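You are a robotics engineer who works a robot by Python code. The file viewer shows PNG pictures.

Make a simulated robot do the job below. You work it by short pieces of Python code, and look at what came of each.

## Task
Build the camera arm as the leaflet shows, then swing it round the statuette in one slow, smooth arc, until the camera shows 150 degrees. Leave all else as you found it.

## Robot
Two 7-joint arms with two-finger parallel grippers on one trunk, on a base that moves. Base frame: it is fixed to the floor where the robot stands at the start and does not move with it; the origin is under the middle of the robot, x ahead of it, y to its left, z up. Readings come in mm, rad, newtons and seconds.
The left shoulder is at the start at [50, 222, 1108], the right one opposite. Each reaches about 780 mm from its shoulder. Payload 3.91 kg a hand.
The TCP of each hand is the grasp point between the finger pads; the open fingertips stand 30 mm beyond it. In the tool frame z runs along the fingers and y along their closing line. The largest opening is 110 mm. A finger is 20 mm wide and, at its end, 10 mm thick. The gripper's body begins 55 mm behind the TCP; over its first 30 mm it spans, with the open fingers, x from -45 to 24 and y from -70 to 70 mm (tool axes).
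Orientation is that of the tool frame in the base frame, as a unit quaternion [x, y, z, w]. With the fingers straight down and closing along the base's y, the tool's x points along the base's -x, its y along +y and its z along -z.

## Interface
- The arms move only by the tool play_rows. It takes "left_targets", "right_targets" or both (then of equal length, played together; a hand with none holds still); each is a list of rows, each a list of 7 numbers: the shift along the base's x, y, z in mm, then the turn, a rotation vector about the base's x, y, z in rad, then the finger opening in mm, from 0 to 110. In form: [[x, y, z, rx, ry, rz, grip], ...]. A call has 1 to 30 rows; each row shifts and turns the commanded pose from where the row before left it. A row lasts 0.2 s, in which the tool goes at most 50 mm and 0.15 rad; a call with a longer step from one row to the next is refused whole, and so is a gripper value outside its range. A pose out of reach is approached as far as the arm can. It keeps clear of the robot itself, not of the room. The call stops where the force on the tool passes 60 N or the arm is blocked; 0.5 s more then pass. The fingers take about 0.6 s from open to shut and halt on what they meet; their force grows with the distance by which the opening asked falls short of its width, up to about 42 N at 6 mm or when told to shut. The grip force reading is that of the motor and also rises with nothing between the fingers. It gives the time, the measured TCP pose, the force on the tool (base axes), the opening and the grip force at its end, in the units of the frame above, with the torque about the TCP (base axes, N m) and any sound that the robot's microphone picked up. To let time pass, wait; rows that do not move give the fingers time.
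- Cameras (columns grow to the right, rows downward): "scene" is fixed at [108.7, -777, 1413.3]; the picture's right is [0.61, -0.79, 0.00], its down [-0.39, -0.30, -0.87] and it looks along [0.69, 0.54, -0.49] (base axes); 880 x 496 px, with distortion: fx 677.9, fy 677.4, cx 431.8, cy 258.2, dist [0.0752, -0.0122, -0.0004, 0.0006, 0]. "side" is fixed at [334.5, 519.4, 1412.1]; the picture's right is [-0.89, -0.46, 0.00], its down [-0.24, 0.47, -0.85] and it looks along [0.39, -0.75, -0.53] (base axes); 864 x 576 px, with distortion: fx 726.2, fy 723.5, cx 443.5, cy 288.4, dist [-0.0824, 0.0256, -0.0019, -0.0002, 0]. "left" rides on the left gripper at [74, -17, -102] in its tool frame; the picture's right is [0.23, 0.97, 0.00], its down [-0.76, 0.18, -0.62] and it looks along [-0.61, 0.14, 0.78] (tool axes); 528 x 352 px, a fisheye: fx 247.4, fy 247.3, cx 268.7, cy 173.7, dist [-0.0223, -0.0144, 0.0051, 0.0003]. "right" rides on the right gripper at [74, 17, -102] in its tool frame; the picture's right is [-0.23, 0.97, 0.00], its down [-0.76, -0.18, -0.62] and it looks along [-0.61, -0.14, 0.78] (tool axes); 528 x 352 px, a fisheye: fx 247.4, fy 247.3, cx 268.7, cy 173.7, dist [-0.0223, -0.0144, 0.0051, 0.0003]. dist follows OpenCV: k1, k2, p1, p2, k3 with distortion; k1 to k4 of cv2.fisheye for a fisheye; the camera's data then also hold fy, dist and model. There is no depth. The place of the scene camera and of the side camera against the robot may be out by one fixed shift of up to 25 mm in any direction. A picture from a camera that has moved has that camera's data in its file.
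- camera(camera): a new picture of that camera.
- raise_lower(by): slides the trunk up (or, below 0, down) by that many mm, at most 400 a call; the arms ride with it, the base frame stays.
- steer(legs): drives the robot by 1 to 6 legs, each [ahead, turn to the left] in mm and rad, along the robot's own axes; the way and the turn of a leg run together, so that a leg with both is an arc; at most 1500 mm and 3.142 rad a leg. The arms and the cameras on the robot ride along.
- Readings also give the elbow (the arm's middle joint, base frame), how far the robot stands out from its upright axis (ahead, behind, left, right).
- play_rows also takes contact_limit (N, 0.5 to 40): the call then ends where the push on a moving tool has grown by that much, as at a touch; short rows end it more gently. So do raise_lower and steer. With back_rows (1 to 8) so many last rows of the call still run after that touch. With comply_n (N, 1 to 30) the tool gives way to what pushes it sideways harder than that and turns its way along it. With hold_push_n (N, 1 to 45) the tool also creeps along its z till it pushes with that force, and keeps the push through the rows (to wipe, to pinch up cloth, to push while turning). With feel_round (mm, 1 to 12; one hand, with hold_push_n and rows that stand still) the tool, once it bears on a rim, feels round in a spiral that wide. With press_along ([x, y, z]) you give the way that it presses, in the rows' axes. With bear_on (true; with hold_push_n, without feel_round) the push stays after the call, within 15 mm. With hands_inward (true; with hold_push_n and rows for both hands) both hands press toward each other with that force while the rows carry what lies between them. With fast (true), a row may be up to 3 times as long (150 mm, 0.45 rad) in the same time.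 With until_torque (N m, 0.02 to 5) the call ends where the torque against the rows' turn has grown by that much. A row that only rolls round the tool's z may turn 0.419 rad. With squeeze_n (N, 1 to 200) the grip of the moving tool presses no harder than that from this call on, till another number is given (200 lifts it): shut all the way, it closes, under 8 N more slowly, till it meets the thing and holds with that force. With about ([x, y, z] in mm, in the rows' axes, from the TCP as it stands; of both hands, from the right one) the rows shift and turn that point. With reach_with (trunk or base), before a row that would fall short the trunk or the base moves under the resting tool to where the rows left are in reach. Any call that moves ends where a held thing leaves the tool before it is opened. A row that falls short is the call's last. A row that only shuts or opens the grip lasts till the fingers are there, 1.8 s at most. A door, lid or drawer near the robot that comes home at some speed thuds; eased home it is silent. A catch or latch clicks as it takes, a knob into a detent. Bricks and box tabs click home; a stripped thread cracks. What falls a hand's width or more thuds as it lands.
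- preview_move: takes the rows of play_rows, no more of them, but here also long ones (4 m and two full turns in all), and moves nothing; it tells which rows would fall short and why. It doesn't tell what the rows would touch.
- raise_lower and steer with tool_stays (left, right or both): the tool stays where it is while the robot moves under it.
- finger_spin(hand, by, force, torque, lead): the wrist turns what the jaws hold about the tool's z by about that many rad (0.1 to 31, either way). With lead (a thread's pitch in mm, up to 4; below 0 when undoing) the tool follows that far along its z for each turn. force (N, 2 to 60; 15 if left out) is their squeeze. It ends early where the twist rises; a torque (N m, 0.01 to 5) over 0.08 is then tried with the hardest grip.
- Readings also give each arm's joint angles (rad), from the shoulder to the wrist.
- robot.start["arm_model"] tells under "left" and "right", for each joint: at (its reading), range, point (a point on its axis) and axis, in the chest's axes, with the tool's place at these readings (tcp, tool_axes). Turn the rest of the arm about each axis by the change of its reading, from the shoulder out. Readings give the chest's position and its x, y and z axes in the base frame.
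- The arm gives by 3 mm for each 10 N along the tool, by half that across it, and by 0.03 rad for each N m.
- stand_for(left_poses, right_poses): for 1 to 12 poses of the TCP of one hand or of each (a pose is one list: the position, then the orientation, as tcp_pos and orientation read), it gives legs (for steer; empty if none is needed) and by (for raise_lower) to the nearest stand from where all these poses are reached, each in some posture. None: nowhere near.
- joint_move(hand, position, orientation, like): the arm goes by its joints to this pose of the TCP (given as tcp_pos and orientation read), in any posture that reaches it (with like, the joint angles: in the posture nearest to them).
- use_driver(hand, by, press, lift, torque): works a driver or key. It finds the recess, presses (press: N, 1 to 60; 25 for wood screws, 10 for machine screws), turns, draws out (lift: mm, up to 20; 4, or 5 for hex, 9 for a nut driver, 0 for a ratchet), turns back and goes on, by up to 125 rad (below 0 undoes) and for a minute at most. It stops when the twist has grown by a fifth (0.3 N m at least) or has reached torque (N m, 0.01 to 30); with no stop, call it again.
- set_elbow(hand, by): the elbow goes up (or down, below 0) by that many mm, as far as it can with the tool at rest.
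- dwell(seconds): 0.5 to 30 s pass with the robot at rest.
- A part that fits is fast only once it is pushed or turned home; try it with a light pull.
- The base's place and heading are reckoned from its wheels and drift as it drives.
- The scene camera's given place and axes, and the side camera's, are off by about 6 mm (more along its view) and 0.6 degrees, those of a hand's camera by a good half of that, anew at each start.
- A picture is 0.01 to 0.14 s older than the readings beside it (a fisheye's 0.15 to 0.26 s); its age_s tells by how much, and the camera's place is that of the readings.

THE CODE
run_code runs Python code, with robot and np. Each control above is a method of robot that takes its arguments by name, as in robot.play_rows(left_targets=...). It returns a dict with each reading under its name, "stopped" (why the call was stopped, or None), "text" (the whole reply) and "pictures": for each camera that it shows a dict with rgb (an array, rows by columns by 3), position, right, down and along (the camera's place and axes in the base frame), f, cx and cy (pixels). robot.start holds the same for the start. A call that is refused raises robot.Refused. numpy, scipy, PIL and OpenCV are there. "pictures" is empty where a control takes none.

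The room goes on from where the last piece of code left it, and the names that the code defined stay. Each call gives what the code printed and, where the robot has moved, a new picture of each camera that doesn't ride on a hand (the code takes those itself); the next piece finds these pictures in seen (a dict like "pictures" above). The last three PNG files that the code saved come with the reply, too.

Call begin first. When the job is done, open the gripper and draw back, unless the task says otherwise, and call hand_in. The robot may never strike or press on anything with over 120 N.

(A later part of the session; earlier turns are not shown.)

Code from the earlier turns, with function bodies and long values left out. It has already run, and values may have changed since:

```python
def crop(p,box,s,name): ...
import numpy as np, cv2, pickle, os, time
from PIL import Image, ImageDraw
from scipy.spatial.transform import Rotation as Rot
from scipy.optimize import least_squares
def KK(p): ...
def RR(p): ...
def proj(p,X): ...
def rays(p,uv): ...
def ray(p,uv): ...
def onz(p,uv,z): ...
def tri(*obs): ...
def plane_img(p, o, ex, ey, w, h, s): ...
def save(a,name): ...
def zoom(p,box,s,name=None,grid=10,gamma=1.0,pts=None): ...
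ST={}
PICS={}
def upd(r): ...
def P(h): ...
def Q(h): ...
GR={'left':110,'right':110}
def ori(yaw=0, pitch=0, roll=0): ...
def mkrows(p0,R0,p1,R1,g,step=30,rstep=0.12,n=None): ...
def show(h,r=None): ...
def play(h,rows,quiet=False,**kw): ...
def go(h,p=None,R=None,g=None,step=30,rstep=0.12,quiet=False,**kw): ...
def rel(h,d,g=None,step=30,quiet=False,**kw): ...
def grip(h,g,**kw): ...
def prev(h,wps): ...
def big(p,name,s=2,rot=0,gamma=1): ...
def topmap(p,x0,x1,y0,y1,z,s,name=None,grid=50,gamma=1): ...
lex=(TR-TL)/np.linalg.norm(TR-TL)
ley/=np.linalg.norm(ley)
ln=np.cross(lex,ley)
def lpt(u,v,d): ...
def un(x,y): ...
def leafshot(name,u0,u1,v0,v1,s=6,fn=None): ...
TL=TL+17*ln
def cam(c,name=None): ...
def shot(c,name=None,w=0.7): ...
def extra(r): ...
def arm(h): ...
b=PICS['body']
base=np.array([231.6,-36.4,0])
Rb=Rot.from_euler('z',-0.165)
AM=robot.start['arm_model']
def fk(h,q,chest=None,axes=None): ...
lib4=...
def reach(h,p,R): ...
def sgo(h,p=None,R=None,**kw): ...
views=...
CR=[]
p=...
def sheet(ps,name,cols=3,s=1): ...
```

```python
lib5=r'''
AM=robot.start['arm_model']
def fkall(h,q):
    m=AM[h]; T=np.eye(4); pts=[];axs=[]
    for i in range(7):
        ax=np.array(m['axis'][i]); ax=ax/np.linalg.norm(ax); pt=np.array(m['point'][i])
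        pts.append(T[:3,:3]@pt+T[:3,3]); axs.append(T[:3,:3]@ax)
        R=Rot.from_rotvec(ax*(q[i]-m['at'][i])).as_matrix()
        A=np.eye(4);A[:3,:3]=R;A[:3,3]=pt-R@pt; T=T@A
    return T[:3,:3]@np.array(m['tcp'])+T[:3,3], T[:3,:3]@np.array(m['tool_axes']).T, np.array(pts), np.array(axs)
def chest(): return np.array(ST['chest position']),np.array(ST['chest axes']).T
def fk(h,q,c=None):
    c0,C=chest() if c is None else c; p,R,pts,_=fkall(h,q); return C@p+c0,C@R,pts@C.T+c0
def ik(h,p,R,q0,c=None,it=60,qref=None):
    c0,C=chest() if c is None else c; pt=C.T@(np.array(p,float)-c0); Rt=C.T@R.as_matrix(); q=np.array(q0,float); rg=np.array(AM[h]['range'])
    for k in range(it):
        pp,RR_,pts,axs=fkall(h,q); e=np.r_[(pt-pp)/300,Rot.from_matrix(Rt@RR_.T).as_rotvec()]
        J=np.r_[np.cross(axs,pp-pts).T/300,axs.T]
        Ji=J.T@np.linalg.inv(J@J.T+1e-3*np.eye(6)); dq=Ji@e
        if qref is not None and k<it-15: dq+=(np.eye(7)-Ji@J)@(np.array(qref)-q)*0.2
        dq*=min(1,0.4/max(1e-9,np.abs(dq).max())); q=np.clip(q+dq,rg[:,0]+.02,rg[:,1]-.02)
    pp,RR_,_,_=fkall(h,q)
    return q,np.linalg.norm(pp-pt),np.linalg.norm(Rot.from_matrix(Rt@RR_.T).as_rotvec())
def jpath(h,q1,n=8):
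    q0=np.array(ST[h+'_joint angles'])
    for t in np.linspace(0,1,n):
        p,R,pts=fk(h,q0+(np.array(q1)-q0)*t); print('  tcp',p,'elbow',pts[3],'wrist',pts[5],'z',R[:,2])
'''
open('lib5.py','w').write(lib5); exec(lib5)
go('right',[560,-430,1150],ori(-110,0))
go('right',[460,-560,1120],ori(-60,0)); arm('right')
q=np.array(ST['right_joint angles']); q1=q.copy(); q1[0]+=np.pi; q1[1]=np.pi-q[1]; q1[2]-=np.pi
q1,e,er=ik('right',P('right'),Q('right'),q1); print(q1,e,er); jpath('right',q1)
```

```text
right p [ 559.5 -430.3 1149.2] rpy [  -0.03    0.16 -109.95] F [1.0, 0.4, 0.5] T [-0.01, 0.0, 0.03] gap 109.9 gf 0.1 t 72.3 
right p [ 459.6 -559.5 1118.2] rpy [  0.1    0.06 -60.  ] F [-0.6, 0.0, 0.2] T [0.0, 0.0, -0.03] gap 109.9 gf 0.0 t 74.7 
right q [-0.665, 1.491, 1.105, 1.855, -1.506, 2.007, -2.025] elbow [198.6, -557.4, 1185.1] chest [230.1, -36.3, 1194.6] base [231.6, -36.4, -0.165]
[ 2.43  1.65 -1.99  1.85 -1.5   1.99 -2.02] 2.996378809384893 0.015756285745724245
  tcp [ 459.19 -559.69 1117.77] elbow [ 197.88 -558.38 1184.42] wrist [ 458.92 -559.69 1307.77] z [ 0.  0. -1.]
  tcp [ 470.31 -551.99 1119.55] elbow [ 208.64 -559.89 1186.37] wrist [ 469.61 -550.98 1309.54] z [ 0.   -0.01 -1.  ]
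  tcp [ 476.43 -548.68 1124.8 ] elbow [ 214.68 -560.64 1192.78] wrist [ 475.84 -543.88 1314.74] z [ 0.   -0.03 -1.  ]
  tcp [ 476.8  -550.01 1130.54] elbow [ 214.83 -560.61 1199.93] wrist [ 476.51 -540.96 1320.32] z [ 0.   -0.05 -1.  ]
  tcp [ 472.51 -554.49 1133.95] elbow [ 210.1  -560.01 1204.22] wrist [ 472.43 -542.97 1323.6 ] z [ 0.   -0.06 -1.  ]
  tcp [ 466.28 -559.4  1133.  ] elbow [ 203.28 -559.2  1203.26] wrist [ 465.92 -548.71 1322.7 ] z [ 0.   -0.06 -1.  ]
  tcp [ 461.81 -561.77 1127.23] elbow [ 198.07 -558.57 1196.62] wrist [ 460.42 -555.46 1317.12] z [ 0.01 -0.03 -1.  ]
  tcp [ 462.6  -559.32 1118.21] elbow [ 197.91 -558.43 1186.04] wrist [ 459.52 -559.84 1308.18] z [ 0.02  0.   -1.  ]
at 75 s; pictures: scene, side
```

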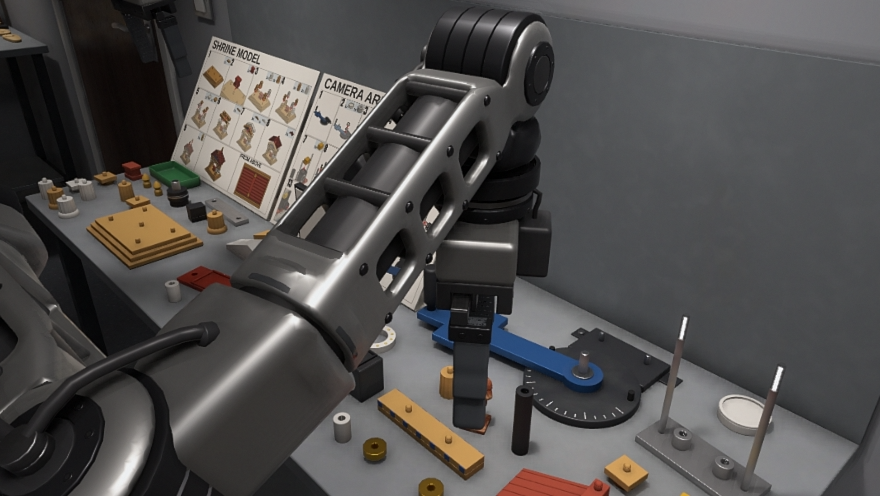

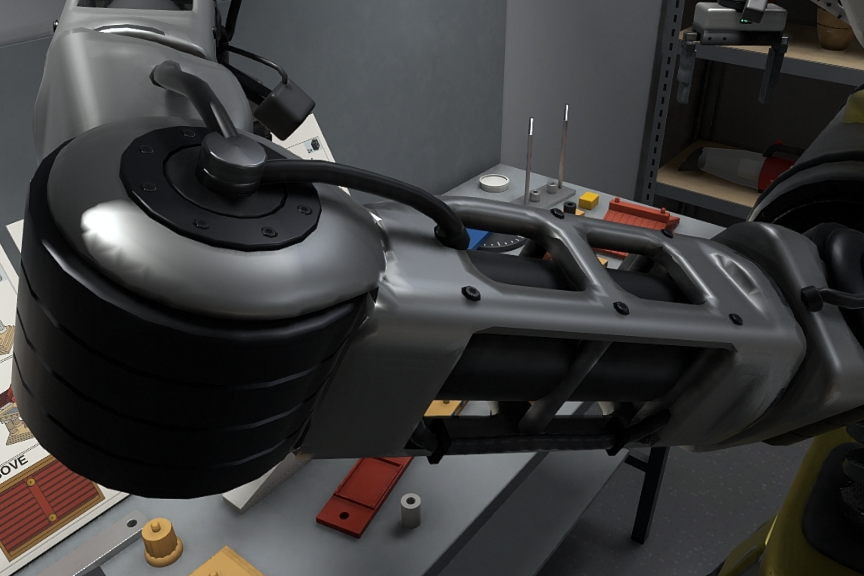

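```python
def jmove(h,p,R,like):
    r=upd(robot.joint_move(hand=h,position=[float(x) for x in p],orientation=[float(x) for x in R.as_quat()],like=[float(x) for x in like])); extra(r); show(h); arm(h); return r
q2,e,er=ik('right',[560,-480,1130],ori(-60,0),q1,qref=[2.0,1.2,-1.8,1.6,-1.3,1.6,-2]); print(q2,e,er); jpath('right',q2,6)
if e<2: jmove('right',[560,-480,1130],ori(-60,0),q2)
```

```text
[ 2.1   1.27 -1.8   1.76 -1.36  1.82 -1.76] 1.4561792860887974e-13 2.6451840518962204e-16
  tcp [ 459.19 -559.69 1117.77] elbow [ 197.88 -558.38 1184.42] wrist [ 458.92 -559.69 1307.77] z [ 0.  0. -1.]
  tcp [ 475.69 -543.83 1096.48] elbow [ 208.76 -558.62 1165.86] wrist [ 471.51 -563.28 1285.43] z [ 0.02  0.1  -0.99]
  tcp [ 504.65 -516.43 1085.  ] elbow [ 234.7  -559.49 1156.92] wrist [ 499.31 -549.57 1272.  ] z [ 0.03  0.17 -0.98]
  tcp [ 535.01 -487.39 1088.46] elbow [ 266.57 -559.84 1167.51] wrist [ 531.75 -522.03 1275.24] z [ 0.02  0.18 -0.98]
  tcp [ 555.79 -471.14 1104.74] elbow [ 289.93 -558.27 1199.59] wrist [ 555.09 -493.19 1293.46] z [ 0.    0.12 -0.99]
  tcp [ 560.02 -480.02 1129.97] elbow [ 291.14 -553.72 1245.29] wrist [ 560.11 -480.01 1319.97] z [ 0. -0. -1.]
right p [ 561.3 -479.4 1129.6] rpy [ -0.11   0.2  -60.16] F [-0.3, -0.6, 0.3] T [-0.02, 0.01, 0.02] gap 109.9 gf 0.0 t 80.1 
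right q [2.002, 1.274, -1.681, 1.761, -1.382, 1.847, -1.751] elbow [292.2, -552.8, 1239.0] chest [231.6, -35.3, 1196.9] base [231.6, -36.4, -0.165]
at 80 s; pictures: scene, side
```

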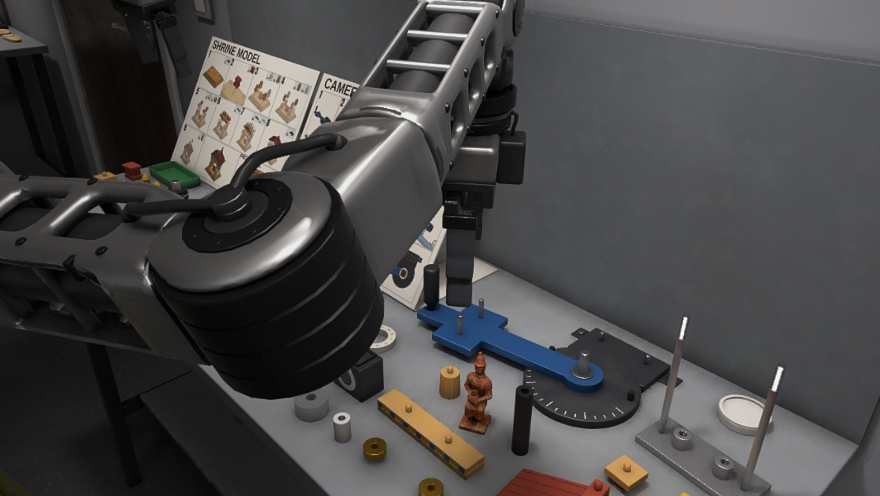

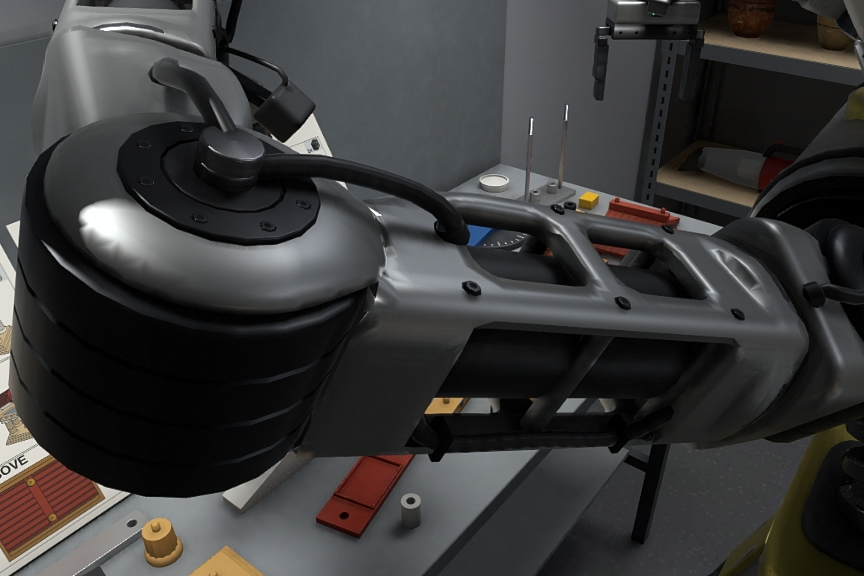

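```python
go('right',[700,-300,1130],ori(-9,15,10))
views=[([820,-200,1100],25,35,10),([790,-130,1100],0,20,0),([840,-120,1090],-15,30,0),([780,-220,1130],20,55,0),([830,-150,1095],0,55,0),([790,-170,1120],15,40,20),([830,-140,1095],-10,45,50),([800,-160,1120],10,55,80),([820,-130,1100],0,35,110),([800,-170,1110],15,45,140),([820,-150,1095],0,50,170),([800,-200,1110],5,40,200),([820,-170,1110],10,55,240),([820,-150,1100],0,40,200),([820,-150,1100],0,35,120),([800,-180,1100],10,25,50)]
CR=[]
for i,(p,y,pi,ro) in enumerate(views):
    if sgo('right',p,ori(y,pi,ro),quiet=True) is None: continue
    CR.append(shot('right',f'cr{i}')); print(i,ST['right_elbow'],ST['chest position'])
sheet([p['rgb'] for p in CR],'a.png',4,0.6)
```

```text
right p [ 699.1 -298.2 1131.2] rpy [  2.75 -14.93 -19.06] F [0.8, -0.6, 0.5] T [0.02, -0.02, 0.02] gap 109.9 gf 0.0 t 82.2 
0 [491.0, -425.7, 1225.0] [230.4, -36.4, 1187.2]
1 [524.1, -331.4, 1255.7] [231.2, -35.7, 1188.2]
2 [533.9, -288.6, 1252.1] [231.2, -35.7, 1188.2]
3 [433.7, -485.3, 1246.3] [231.2, -35.7, 1188.2]
4 [514.8, -389.0, 1230.6] [231.2, -35.7, 1188.2]
5 [490.8, -425.1, 1243.2] [231.2, -35.7, 1188.2]
6 [525.9, -348.8, 1222.7] [231.2, -35.7, 1188.2]
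7 [493.2, -428.2, 1201.0] [230.4, -35.8, 1184.5]
8 [529.0, -349.6, 1201.5] [230.4, -35.8, 1184.5]
9 [494.0, -419.6, 1168.9] [230.4, -35.8, 1184.5]
10 [516.5, -375.4, 1141.4] [230.4, -35.8, 1184.5]
11 [502.5, -406.2, 1134.1] [230.4, -35.8, 1184.5]
12 [496.1, -386.8, 1082.4] [230.4, -35.8, 1184.5]
13 [527.4, -352.9, 1138.2] [230.4, -35.8, 1184.5]
14 [525.9, -361.0, 1186.7] [230.4, -35.8, 1184.5]
15 [513.8, -389.6, 1210.6] [230.4, -35.8, 1184.5]
at 120 s; pictures: scene, side, a.png
```

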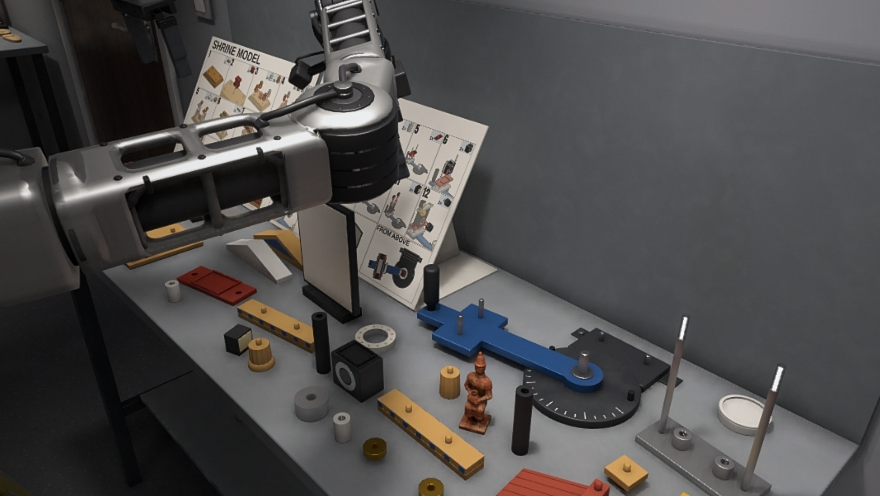

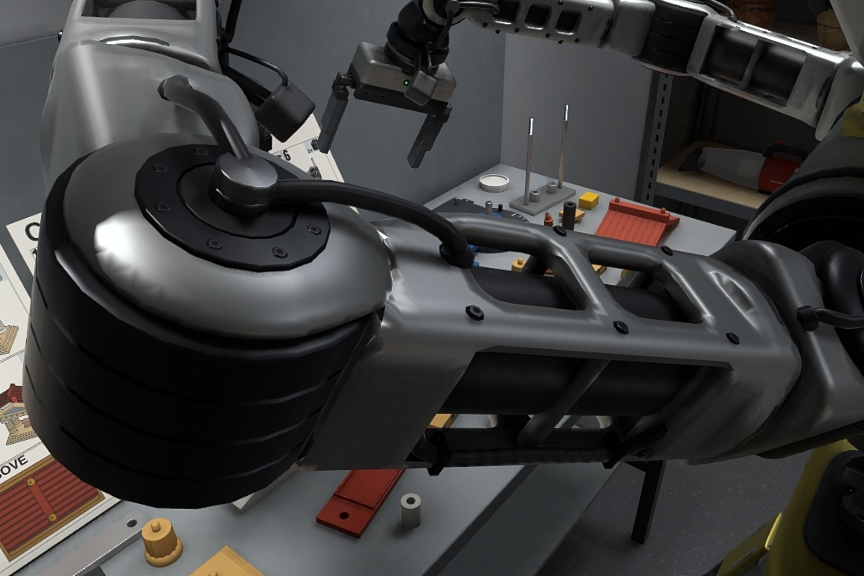

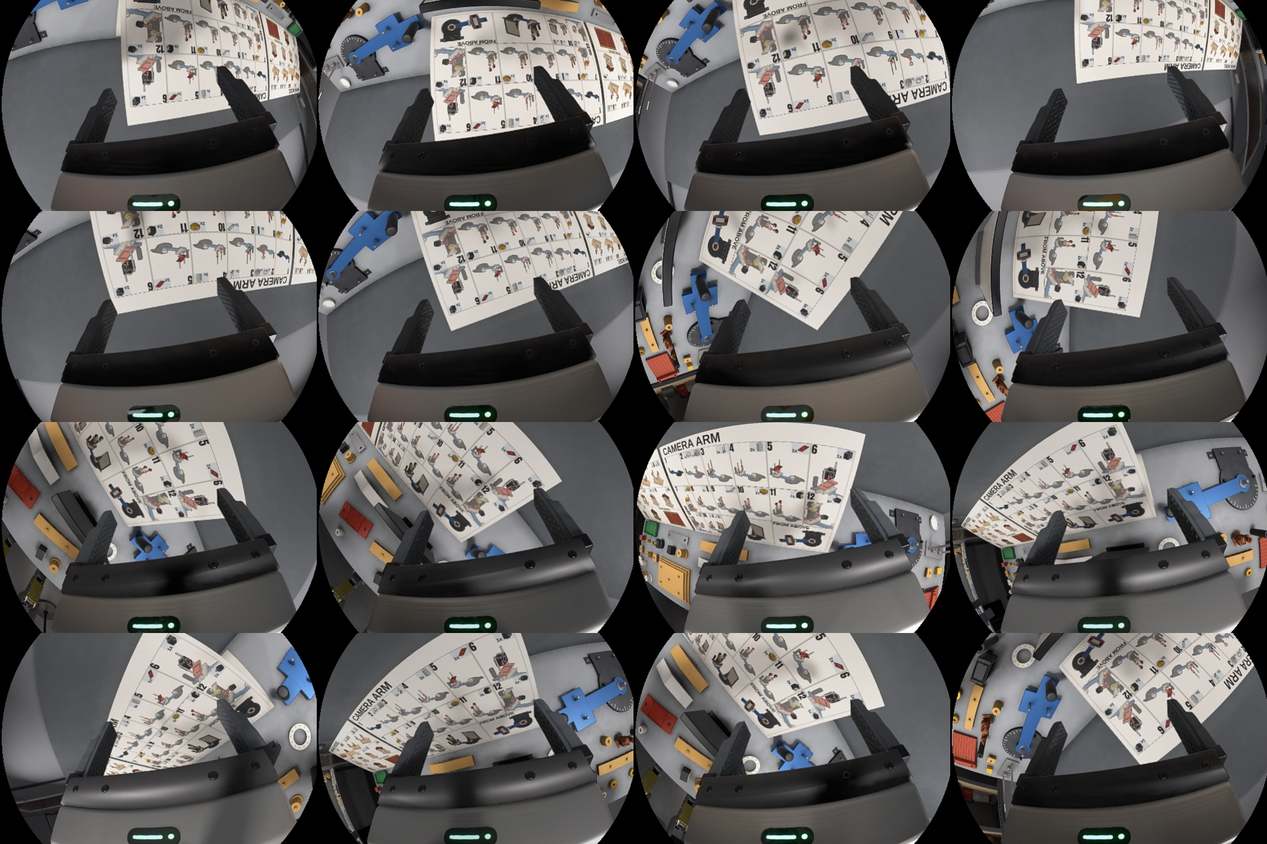

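```python
go('right',[680,-380,1130],ori(-15,5,0))
go('left',[780,150,1120],ori(-15,20,-5))
views=[([860,130,1100],-30,35,-10),([830,70,1100],-15,20,0),([870,60,1090],0,30,0),([820,160,1130],-30,50,0),([860,90,1095],-15,55,0),([830,110,1120],-30,40,-20),([865,80,1095],-5,45,-50),([840,100,1120],-25,55,-80),([855,70,1100],-15,35,-110),([840,110,1110],-30,45,-140),([860,90,1095],-15,50,-170),([840,140,1110],-20,40,-200),([850,100,1110],-25,45,-230),([855,90,1100],-15,40,-190),([855,90,1100],-15,35,-120),([840,120,1100],-25,25,-50)]
CL=[]
for i,(p,y,pi,ro) in enumerate(views):
    if sgo('left',p,ori(y,pi,ro),quiet=True) is None: continue
    CL.append(shot('left',f'cl{i}')); print(i,ST['left_elbow'],ST['chest position'])
go('left',[760,200,1110],ori(-9,5,0))
sheet([p['rgb'] for p in CL],'a.png',4,0.6)
```

```text
right p [ 680.3 -380.2 1129.8] rpy [ -0.06  -4.86 -14.83] F [0.1, 0.3, -0.1] T [0.03, 0.0, -0.02] gap 109.9 gf 0.0 t 121.8 
left p [ 781.2  151.  1118.1] rpy [ -1.72 -19.33  -9.72] F [0.1, 0.5, -0.1] T [-0.01, -0.03, 0.0] gap 110.2 gf 0.1 t 123.0 
0 [536.5, 364.9, 1250.4] [230.5, -36.4, 1184.5]
1 [569.2, 299.6, 1283.4] [230.5, -36.4, 1184.1]
2 [580.4, 275.9, 1280.5] [230.5, -36.4, 1184.1]
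3 [473.8, 422.5, 1242.4] [231.9, -36.5, 1184.8]
4 [542.5, 360.4, 1248.0] [231.9, -36.5, 1184.8]
5 [520.3, 378.9, 1262.0] [231.3, -35.9, 1183.7]
6 [562.1, 328.7, 1263.8] [230.3, -36.5, 1186.5]
7 [517.8, 389.3, 1236.1] [231.5, -36.4, 1183.7]
8 [568.1, 324.4, 1255.8] [231.1, -35.8, 1182.8]
9 [520.5, 386.3, 1228.4] [231.1, -35.8, 1182.8]
10 [548.1, 359.8, 1218.4] [232.1, -36.3, 1181.3]
11 [524.4, 387.5, 1217.2] [232.1, -36.3, 1181.3]
12 [537.0, 373.7, 1215.5] [232.2, -35.9, 1184.2]
13 [556.7, 345.8, 1228.5] [231.0, -35.3, 1182.6]
14 [562.8, 336.5, 1245.0] [231.0, -35.3, 1182.2]
15 [556.6, 343.3, 1241.3] [230.5, -35.8, 1185.3]
left p [ 760.5  201.1 1108.8] rpy [ 0.15 -4.82 -9.08] F [0.4, 0.3, -0.4] T [0.0, -0.01, 0.02] gap 110.2 gf 0.1 t 160.2
at 160 s; pictures: scene, side, a.png
```

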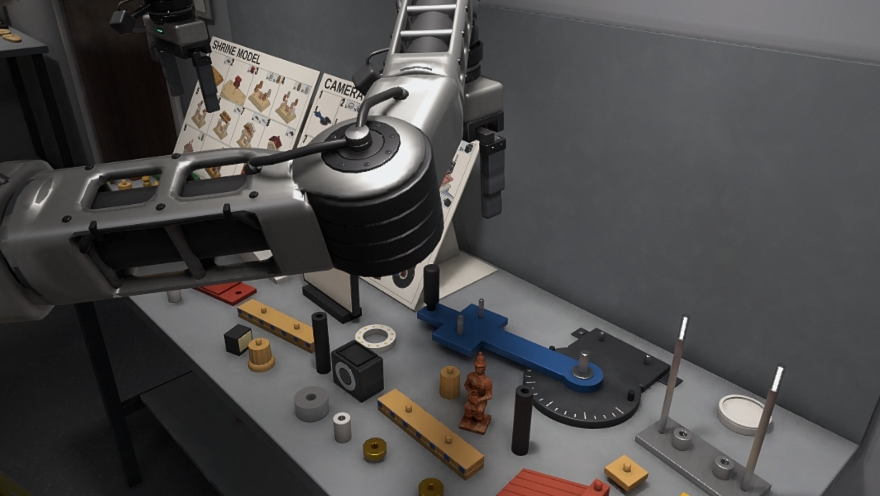

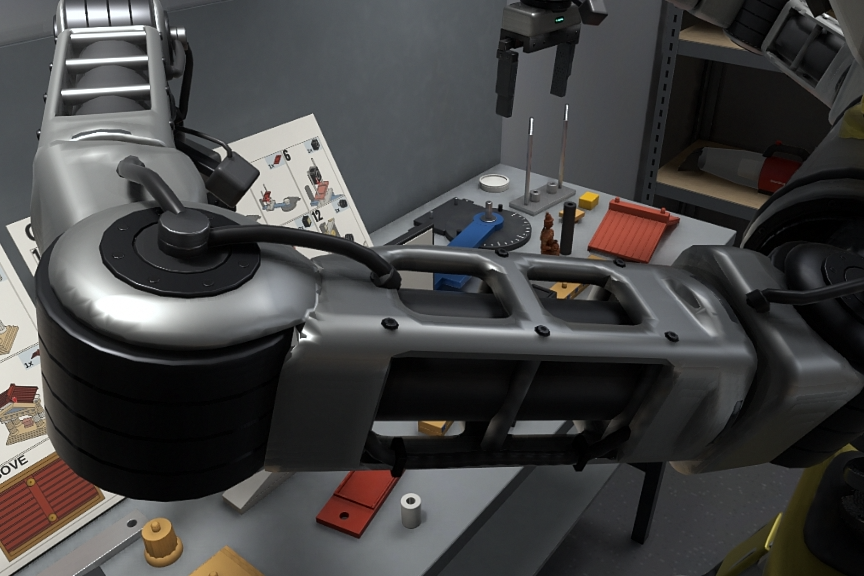

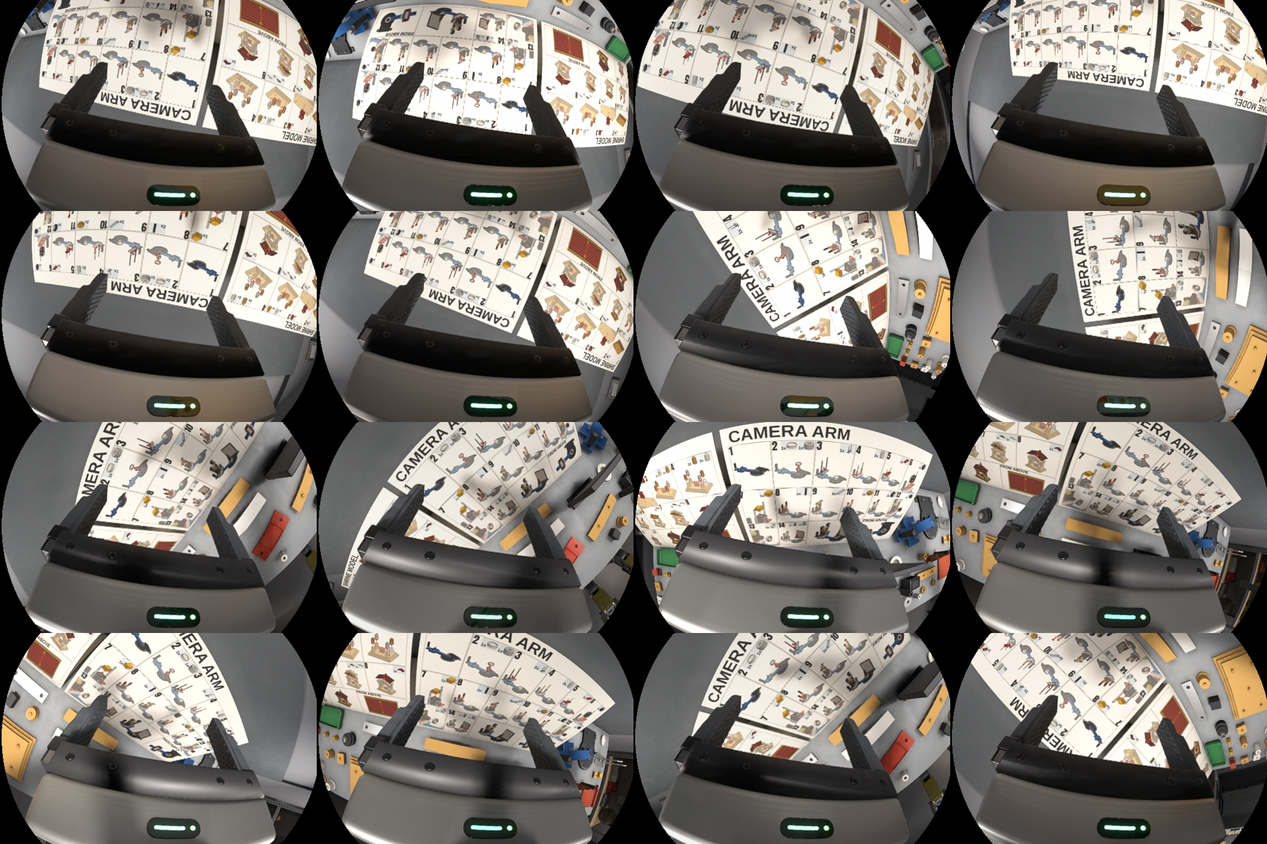

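```python
def gmask(h):
    m=np.zeros((352,528),np.uint8); cv2.circle(m,(267,175),245,255,-1)
    if h=='right': polys=[[(0,352),(95,280),(105,230),(140,175),(170,140),(190,140),(202,170),(182,232),(385,196),(355,140),(355,104),(380,102),(412,126),(465,185),(475,260),(528,352)]]
    else: polys=[[(0,352),(60,215),(80,168),(130,120),(162,96),(186,98),(186,140),(156,186),(358,218),(336,165),(350,134),(372,138),(402,175),(432,230),(450,280),(528,352)]]
    cv2.fillPoly(m,[np.array(p,np.int32) for p in polys],0); m[:3]=0
    return m
GM={h:gmask(h) for h in ('left','right')}
V=CR+CL+[PICS[k] for k in ['lf2','lf3','lf4','lf5','lf6']]
s=1.5
rect=[];msk=[]
for p in V:
    a=plane_img(p,lpt(0,0,0),lex,ley,420,297,s); g=cv2.cvtColor(a,cv2.COLOR_RGB2GRAY).astype(np.float32)
    m=plane_img({**p,'rgb':GM[p['cam']]},lpt(0,0,0),lex,ley,420,297,s)>250
    g=cv2.GaussianBlur(g,(0,0),1.0)/(cv2.GaussianBlur(cv2.dilate(g,np.ones((15,15))),(0,0),6)+1)
    rect.append(g); msk.append(m)
A=np.array(rect);M=np.array(msk)
mos=np.nanmedian(np.where(M,A,np.nan),axis=0); mos=np.nan_to_num(mos,nan=1)
save((np.clip(mos,0,1)*255).astype(np.uint8),'a.png')
pts=cv2.goodFeaturesToTrack(mos.astype(np.float32),250,0.03,16,blockSize=13).reshape(-1,2).astype(int)
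hw=13; sr=12; obs=[]; P0=[]
for (x,y) in pts:
    if x<hw+sr or y<hw+sr or x>=A.shape[2]-hw-sr or y>=A.shape[1]-hw-sr: continue
    X=lpt(x/s,y/s,0)
    vis=[i for i in range(len(V)) if M[i,y-hw-5:y+hw+6,x-hw-5:x+hw+6].all()]
    if len(vis)<5: continue
    sc_=[]
    for i in vis:
        d=X-V[i]['position']; sc_.append(np.sqrt(abs(d@ln)/np.linalg.norm(d))/np.linalg.norm(d))
    ref=vis[int(np.argmax(sc_))]; T=A[ref,y-hw:y+hw+1,x-hw:x+hw+1]
    o=[]
    for i,q in zip(vis,sc_):
        if q<1/420: continue
        r=cv2.matchTemplate(A[i,y-hw-sr:y+hw+sr+1,x-hw-sr:x+hw+sr+1],T,cv2.TM_CCOEFF_NORMED)
        _,mx,_,(a,b)=cv2.minMaxLoc(r)
        if mx<0.85 or a in(0,2*sr) or b in (0,2*sr): continue
        dx=0.5*(r[b,a-1]-r[b,a+1])/(r[b,a-1]-2*r[b,a]+r[b,a+1]); dy=0.5*(r[b-1,a]-r[b+1,a])/(r[b-1,a]-2*r[b,a]+r[b+1,a])
        uv=proj(V[i],lpt((x+a-sr+dx)/s,(y+b-sr+dy)/s,0))[0]; o.append((i,len(P0),*uv))
    if len(o)>=4: obs+=o; P0.append((x/s,y/s))
obs=np.array(obs);P0=np.array(P0); print(len(P0),len(obs),np.bincount(obs[:,0].astype(int)))
```

```text
195 2739 [ 68  82 108  42  73  86  66  76  64  62  85  49  50  57  64  89  85 105  93  59  71 102  74  89  67  72  94  56  62  70  62  89  85  93  77  72  41]
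at 160 s; pictures: a.png
```

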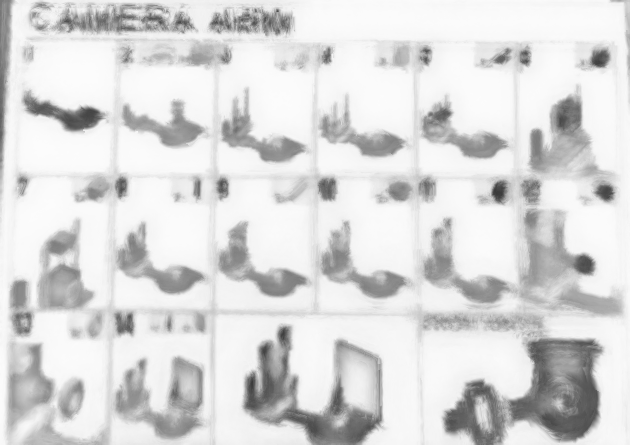

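```python
from scipy.sparse import lil_matrix
nV=len(V);nP=len(P0)
vi=obs[:,0].astype(int);pi_=obs[:,1].astype(int)
R0=[RR(p) for p in V]
def camof(i,x,intr):
    Rn=Rot.from_rotvec(x[3:6]).as_matrix()@R0[i].T
    q=dict(V[i]); q['position']=V[i]['position']+x[:3]; q['right'],q['down'],q['along']=Rn.T
    k=0 if V[i]['cam']=='right' else 3
    q['f']=q['f']+intr[k];q['fy']=q['fy']+intr[k];q['cx']=q['cx']+intr[k+1];q['cy']=q['cy']+intr[k+2]
    return q
def resid(x,wi):
    xs=x[:6*nV].reshape(nV,6); uv=x[6*nV:6*nV+2*nP].reshape(nP,2); pl_=x[-9:-6]; intr=x[-6:]
    X=TL+np.outer(uv[:,0],lex)+np.outer(uv[:,1],ley)+np.outer(pl_[0]+pl_[1]*(uv[:,0]-210)/200+pl_[2]*(uv[:,1]-150)/150,ln)
    r=np.zeros((len(obs),2))
    for i in range(nV):
        k=vi==i; r[k]=proj(camof(i,xs[i],intr),X[pi_[k]])-obs[k,2:]
    return np.r_[r.ravel()/0.25,(xs*[.1,.1,.1,20,20,20]).ravel(),intr*wi]
n=6*nV+2*nP+9
Sp=lil_matrix((2*len(obs)+6*nV+6,n))
for j in range(len(obs)):
    Sp[2*j:2*j+2,6*vi[j]:6*vi[j]+6]=1;Sp[2*j:2*j+2,6*nV+2*pi_[j]:6*nV+2*pi_[j]+2]=1;Sp[2*j:2*j+2,n-9:]=1
for j in range(6*nV): Sp[2*len(obs)+j,j]=1
for j in range(6): Sp[2*len(obs)+6*nV+j,n-6+j]=1
from scipy.optimize._numdiff import approx_derivative, group_columns
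Sp=Sp.tocsr(); grp=group_columns(Sp)
def gn(wi,x):
    for it in range(8):
        r=resid(x,wi); J=approx_derivative(lambda y:resid(y,wi),x,method='2-point',abs_step=1e-5,sparsity=(Sp,grp))
        w=np.ones(len(r)); 
        if it>1: w[:2*len(obs)]=1/(1+(r[:2*len(obs)]/2)**2)
        Jw=J.multiply(w[:,None]).tocsr(); x=x-np.linalg.solve((J.T@Jw).toarray()+1e-6*np.eye(n),Jw.T@r)
    r=resid(x,wi)[:2*len(obs)]*.25; print('rms',r.std(),'mad',np.median(abs(r))*1.48,'plane',x[-9:-6],'intr',x[-6:]); return x
x0=np.r_[np.zeros(6*nV),P0.ravel(),np.zeros(9)]
xb=gn(100,x0); xb2=gn(0.1,xb)
```

```text
rms 0.08476223205661941 mad 0.07172140791815479 plane [-1.46 -2.14 -8.1 ] intr [-0.  0.  0. -0.  0.  0.]
rms 0.08383924291413575 mad 0.07037711156527791 plane [-1.55 -2.33 -8.17] intr [0.1  0.6  0.77 0.17 0.46 0.4 ]
at 160 s; pictures: none, as the robot has not moved
```

```python
xs=xb[:6*nV].reshape(nV,6); CV=[camof(i,xs[i],np.zeros(6)) for i in range(nV)]
NOM={}
for h,pos,rt,dn,al in [('left',[74,-17,-102],[.23,.97,0],[-.76,.18,-.62],[-.61,.14,.78]),('right',[74,17,-102],[-.23,.97,0],[-.76,-.18,-.62],[-.61,-.14,.78])]:
    ps=[p for p in V if p['cam']==h]
    Rm=Rot.from_matrix([Rot.from_quat(p['quat']).as_matrix().T@RR(p).T for p in ps]).mean()
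    t=np.array([Rot.from_quat(p['quat']).inv().apply(p['position']-p['tcp']) for p in ps])
    print(h,t.mean(0),t.std(0),Rm.as_matrix().T.round(4).tolist()); NOM[h]=(t.mean(0),Rm)
def src(p,kind):
    t,Rm=NOM[p['cam']]
    if kind=='cam':
        R=Rot.from_matrix(RR(p).T)*Rm.inv(); return p['position']-R.apply(t),R
    if kind=='tcp': return p['tcp'],Rot.from_quat(p['quat'])
    if kind=='fk':
        c0=np.array([231.6,-36.4,p['chest'][2]]); pp,R,_=fk(p['cam'],p['q'],(c0,Rot.from_euler('z',-0.164).as_matrix())); return pp,Rot.from_matrix(R)
    if kind=='avg':
        a=[src(p,k) for k in('cam','tcp')]; return np.mean([x[0] for x in a],0),Rot.concatenate([x[1] for x in a]).mean()
def he(kind,pr=False):
    idx=list(range(32)); S=[src(V[i],kind) for i in idx]
    def f(x):
        G=Rot.from_rotvec(x[3:6]); out=[]
        for (tp,tR),i in zip(S,idx):
            h=V[i]['cam']; k=7 if h=='right' else 13
            t=NOM[h][0]+x[k:k+3]; Rm=Rot.from_rotvec(x[k+3:k+6])*NOM[h][1]
            cp=G.apply((CV[i]['position']-[800,0,1100])*(1+x[6]))+[800,0,1100]+x[:3]; cR=G*Rot.from_matrix(RR(CV[i]).T)
            R=cR*Rm.inv(); out.append(np.r_[cp-R.apply(t)-tp,(R*tR.inv()).as_rotvec()*500])
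        return np.array(out).ravel()
    r=least_squares(f,np.zeros(19)); e=r.fun.reshape(-1,6); cov=np.linalg.inv(r.jac.T@r.jac)*e.var()
    print(kind,'pos rms',e[:,:3].std(0),'rot rms mrad',e[:,3:].std(0)*2,'scale',r.x[6],'\n  R',r.x[7:10],np.degrees(r.x[10:13]),'L',r.x[13:16],np.degrees(r.x[16:19]),'sd',np.sqrt(np.diag(cov))[7:10])
    if pr: print(e)
    return r.x,e
res={k:he(k) for k in['cam','tcp','fk','avg']}
```

```text
left [  74.03  -17.1  -102.19] [0.8  0.92 0.72] [[0.2272, 0.9738, 0.0005], [-0.7616, 0.178, -0.6231], [-0.6069, 0.1412, 0.7822]]
right [  73.65   16.86 -102.03] [0.85 0.82 0.61] [[-0.2271, 0.9739, -0.0003], [-0.7616, -0.1778, -0.6232], [-0.607, -0.1413, 0.7821]]
cam pos rms [0.45 0.48 0.59] rot rms mrad [1.2  1.6  1.46] scale 0.0003711396917079766 
  R [ 1.76 -1.92  1.19] [-0.02  0.29 -0.28] L [-1.03  1.27 -1.17] [-0.08  0.05 -0.11] sd [0.18 0.17 0.63]
tcp pos rms [0.55 0.67 0.54] rot rms mrad [1.38 1.69 1.61] scale -0.003274809077327046 
  R [ 1.66 -1.92  2.13] [-0.03  0.29 -0.2 ] L [-1.16  1.3  -0.33] [-0.08  0.06 -0.02] sd [0.2  0.19 0.7 ]
fk pos rms [0.32 0.41 0.63] rot rms mrad [1.16 1.55 1.67] scale 0.00017526711390721282 
  R [ 2.02 -1.66  0.01] [-0.02  0.31 -0.23] L [-0.75  1.22 -2.39] [-0.12  0.07 -0.06] sd [0.18 0.17 0.63]
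avg pos rms [0.43 0.41 0.41] rot rms mrad [1.08 1.5  1.3 ] scale -0.0014523975324750396 
  R [ 1.71 -1.92  1.66] [-0.03  0.29 -0.24] L [-1.1   1.28 -0.75] [-0.08  0.05 -0.06] sd [0.16 0.15 0.55]
at 160 s; pictures: none, as the robot has not moved
```

```python
xa=np.mean([res[k][0] for k in['cam','tcp','fk']],0)
HE={}
for h,k in(('right',7),('left',13)):
    HE[h]=(NOM[h][0]+xa[k:k+3],Rot.from_rotvec(xa[k+3:k+6])*NOM[h][1]); print(HE[h][0])
NOM={h:(np.array([74,17 if h=='right' else -17,-102.]),NOM[h][1]) for h in NOM}
pickle.dump((HE,NOM),open('he.pkl','wb'))
lib6=r'''
HE,NOM=pickle.load(open('he.pkl','rb'))
OFF={'left':[],'right':[]}
def setpose(p,tp,tR):
    t,Rm=HE[p['cam']]; p['T']=np.array(tp); p['R']=tR; p['position']=p['T']+tR.apply(t); p['right'],p['down'],p['along']=(tR*Rm).as_matrix().T; return p
def fuse(p):
    h=p['cam']; t,Rm=NOM[h]
    if 'raw' not in p: p['raw']={k:p[k] for k in('position','right','down','along')}
    R1=Rot.from_matrix(RR(p['raw']).T)*Rm.inv(); p1=p['raw']['position']-R1.apply(t)
    R2=Rot.from_quat(p['quat']); p2=p['tcp']
    if 'q' not in p: return setpose(p,(p1+p2)/2,Rot.concatenate([R1,R2]).mean())
    b=p['base']; c0=np.array([b[0],b[1],p['chest'][2]]); C=p['chest_axes'].T; hd=np.arctan2(C[1,0],C[0,0])
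    p3,R3,_=fk(h,p['q'],(c0,Rot.from_euler('z',hd).as_matrix()))
    a=(p1+p2)/2
    if OFF[h] and np.abs(np.array(OFF[h][-1][0])-b).max()>0.35: OFF[h].clear()
    if not OFF[h] or np.abs(OFF[h][-1][1]-(a-p3)).max()>0.25: OFF[h].append((b,a-p3))
    o=np.mean([x[1] for x in OFF[h][-25:]],0); p3=p3+o
    w=np.array([.55,.55,.3])
    return setpose(p,a*(1-w)+p3*w,Rot.concatenate([R1,R2,Rot.from_matrix(R3)]).mean())
def cam(c,name=None):
    r=upd(robot.camera(camera=c)); p=dict(r['pictures'][c]); p['cam']=c
    if c in('left','right'):
        p['tcp']=P(c); p['quat']=np.array(ST[c+'_orientation']); p['gap']=ST[c+'_finger_gap']; p['q']=np.array(ST[c+'_joint angles'])
        p['chest']=np.array(ST['chest position']); p['chest_axes']=np.array(ST['chest axes']); p['base']=ST['robot x, y, heading']
        fuse(p)
    if name: PICS[name]=p; pickle.dump(p,open(f'pic_{name}.pkl','wb'))
    return p
def tw(p,X): return p['T']+p['R'].apply(np.array(X,float))
def wt(p,X): return p['R'].inv().apply(np.array(X,float)-p['T'])
def seg(a,b,n=12): return np.linspace(np.array(a,float),np.array(b,float),n)
def circ(c,r,n=36,ax=(0,0,1)):
    ax=np.array(ax,float); ax/=np.linalg.norm(ax); u=np.cross(ax,[1,0,0] if abs(ax[0])<.9 else [0,1,0]); u/=np.linalg.norm(u); v=np.cross(ax,u)
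    t=np.linspace(0,2*np.pi,n,endpoint=False); return np.array(c,float)+r*(np.outer(np.cos(t),u)+np.outer(np.sin(t),v))
def hcat(ims,name):
    W=sum(i.width for i in ims);H=max(i.height for i in ims); o=Image.new('RGB',(W,H)); x=0
    for i in ims: o.paste(i,(x,0)); x+=i.width
    if name: o.save(name)
    return o
def vcat(ims,name):
    W=max(i.width for i in ims);H=sum(i.height for i in ims); o=Image.new('RGB',(W,H)); x=0
    for i in ims: o.paste(i,(0,x)); x+=i.height
    if name: o.save(name)
    return o
'''
open('lib6.py','w').write(lib6); exec(lib6)
for p in CR+CL: fuse(p)
ims=[]
for p,boxes in((CR[1],[(140,130,220,210),(340,95,420,175)]),(CL[1],[(120,90,200,170),(325,125,405,205)])):
    pts=[]
    for sgn in(-1,1):
        y=sgn*55
        pts+=[seg([10,y,30],[-10,y,30],6),seg([10,y,30],[10,y,-30],13),seg([-10,y,30],[-10,y,-30],13),seg([10,y,30],[10,y+sgn*10,30],4)]
    uv=proj(p,tw(p,np.concatenate(pts)))
    ims.append(hcat([zoom(p,b,6,pts=uv,gamma=.6) for b in boxes],None))
vcat(ims,'a.png')
```

```text
[  75.46   15.03 -100.92]
[  73.04  -15.84 -103.48]
at 160 s; pictures: a.png
```

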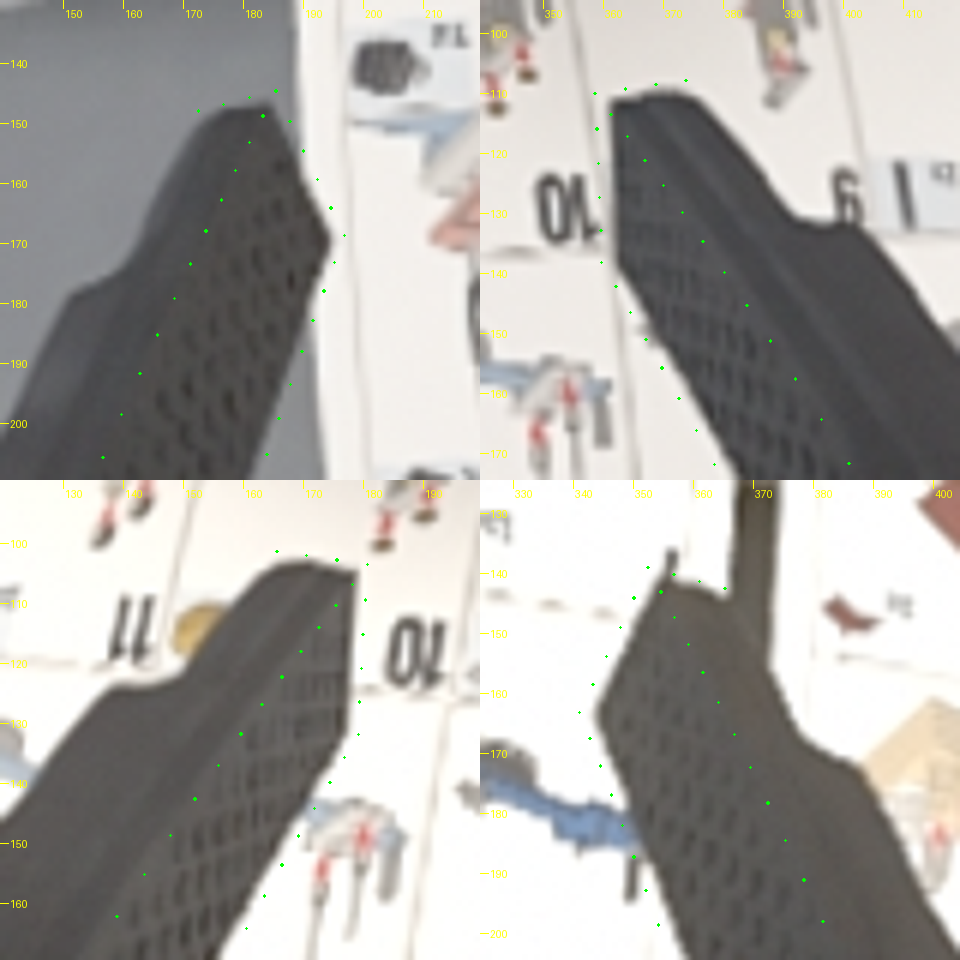

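```python
SL=[]
for i,(p,y,pi) in enumerate([([790,330,950],-9,10),([800,380,940],30,15),([790,300,950],70,0),([780,400,960],-35,10)]):
    if sgo('left',p,ori(y,pi),quiet=True) is None: continue
    SL.append(shot('left',f'sl{i}')); print(i,ST['left_elbow'],ST['chest position'])
sheet([p['rgb'] for p in SL],'a.png',2,1.5)
```

```text
0 [485.9, 421.0, 1190.6] [231.6, -36.5, 1184.9]
1 [486.3, 419.8, 1186.5] [231.6, -36.5, 1184.9]
2 [521.6, 390.9, 1191.5] [230.3, -35.0, 1190.8]
NOT REACHED [780 400 960] left hand would fall short: row 1 (row 1: joint 7 at its end (1 is at the shoulder); short by 29.0 mm and 0.506 rad; another posture of the arm reaches the last pose; with reach_with the robot looks for a place from which the rows are in reach)
at 167 s; pictures: scene, side, a.png
```

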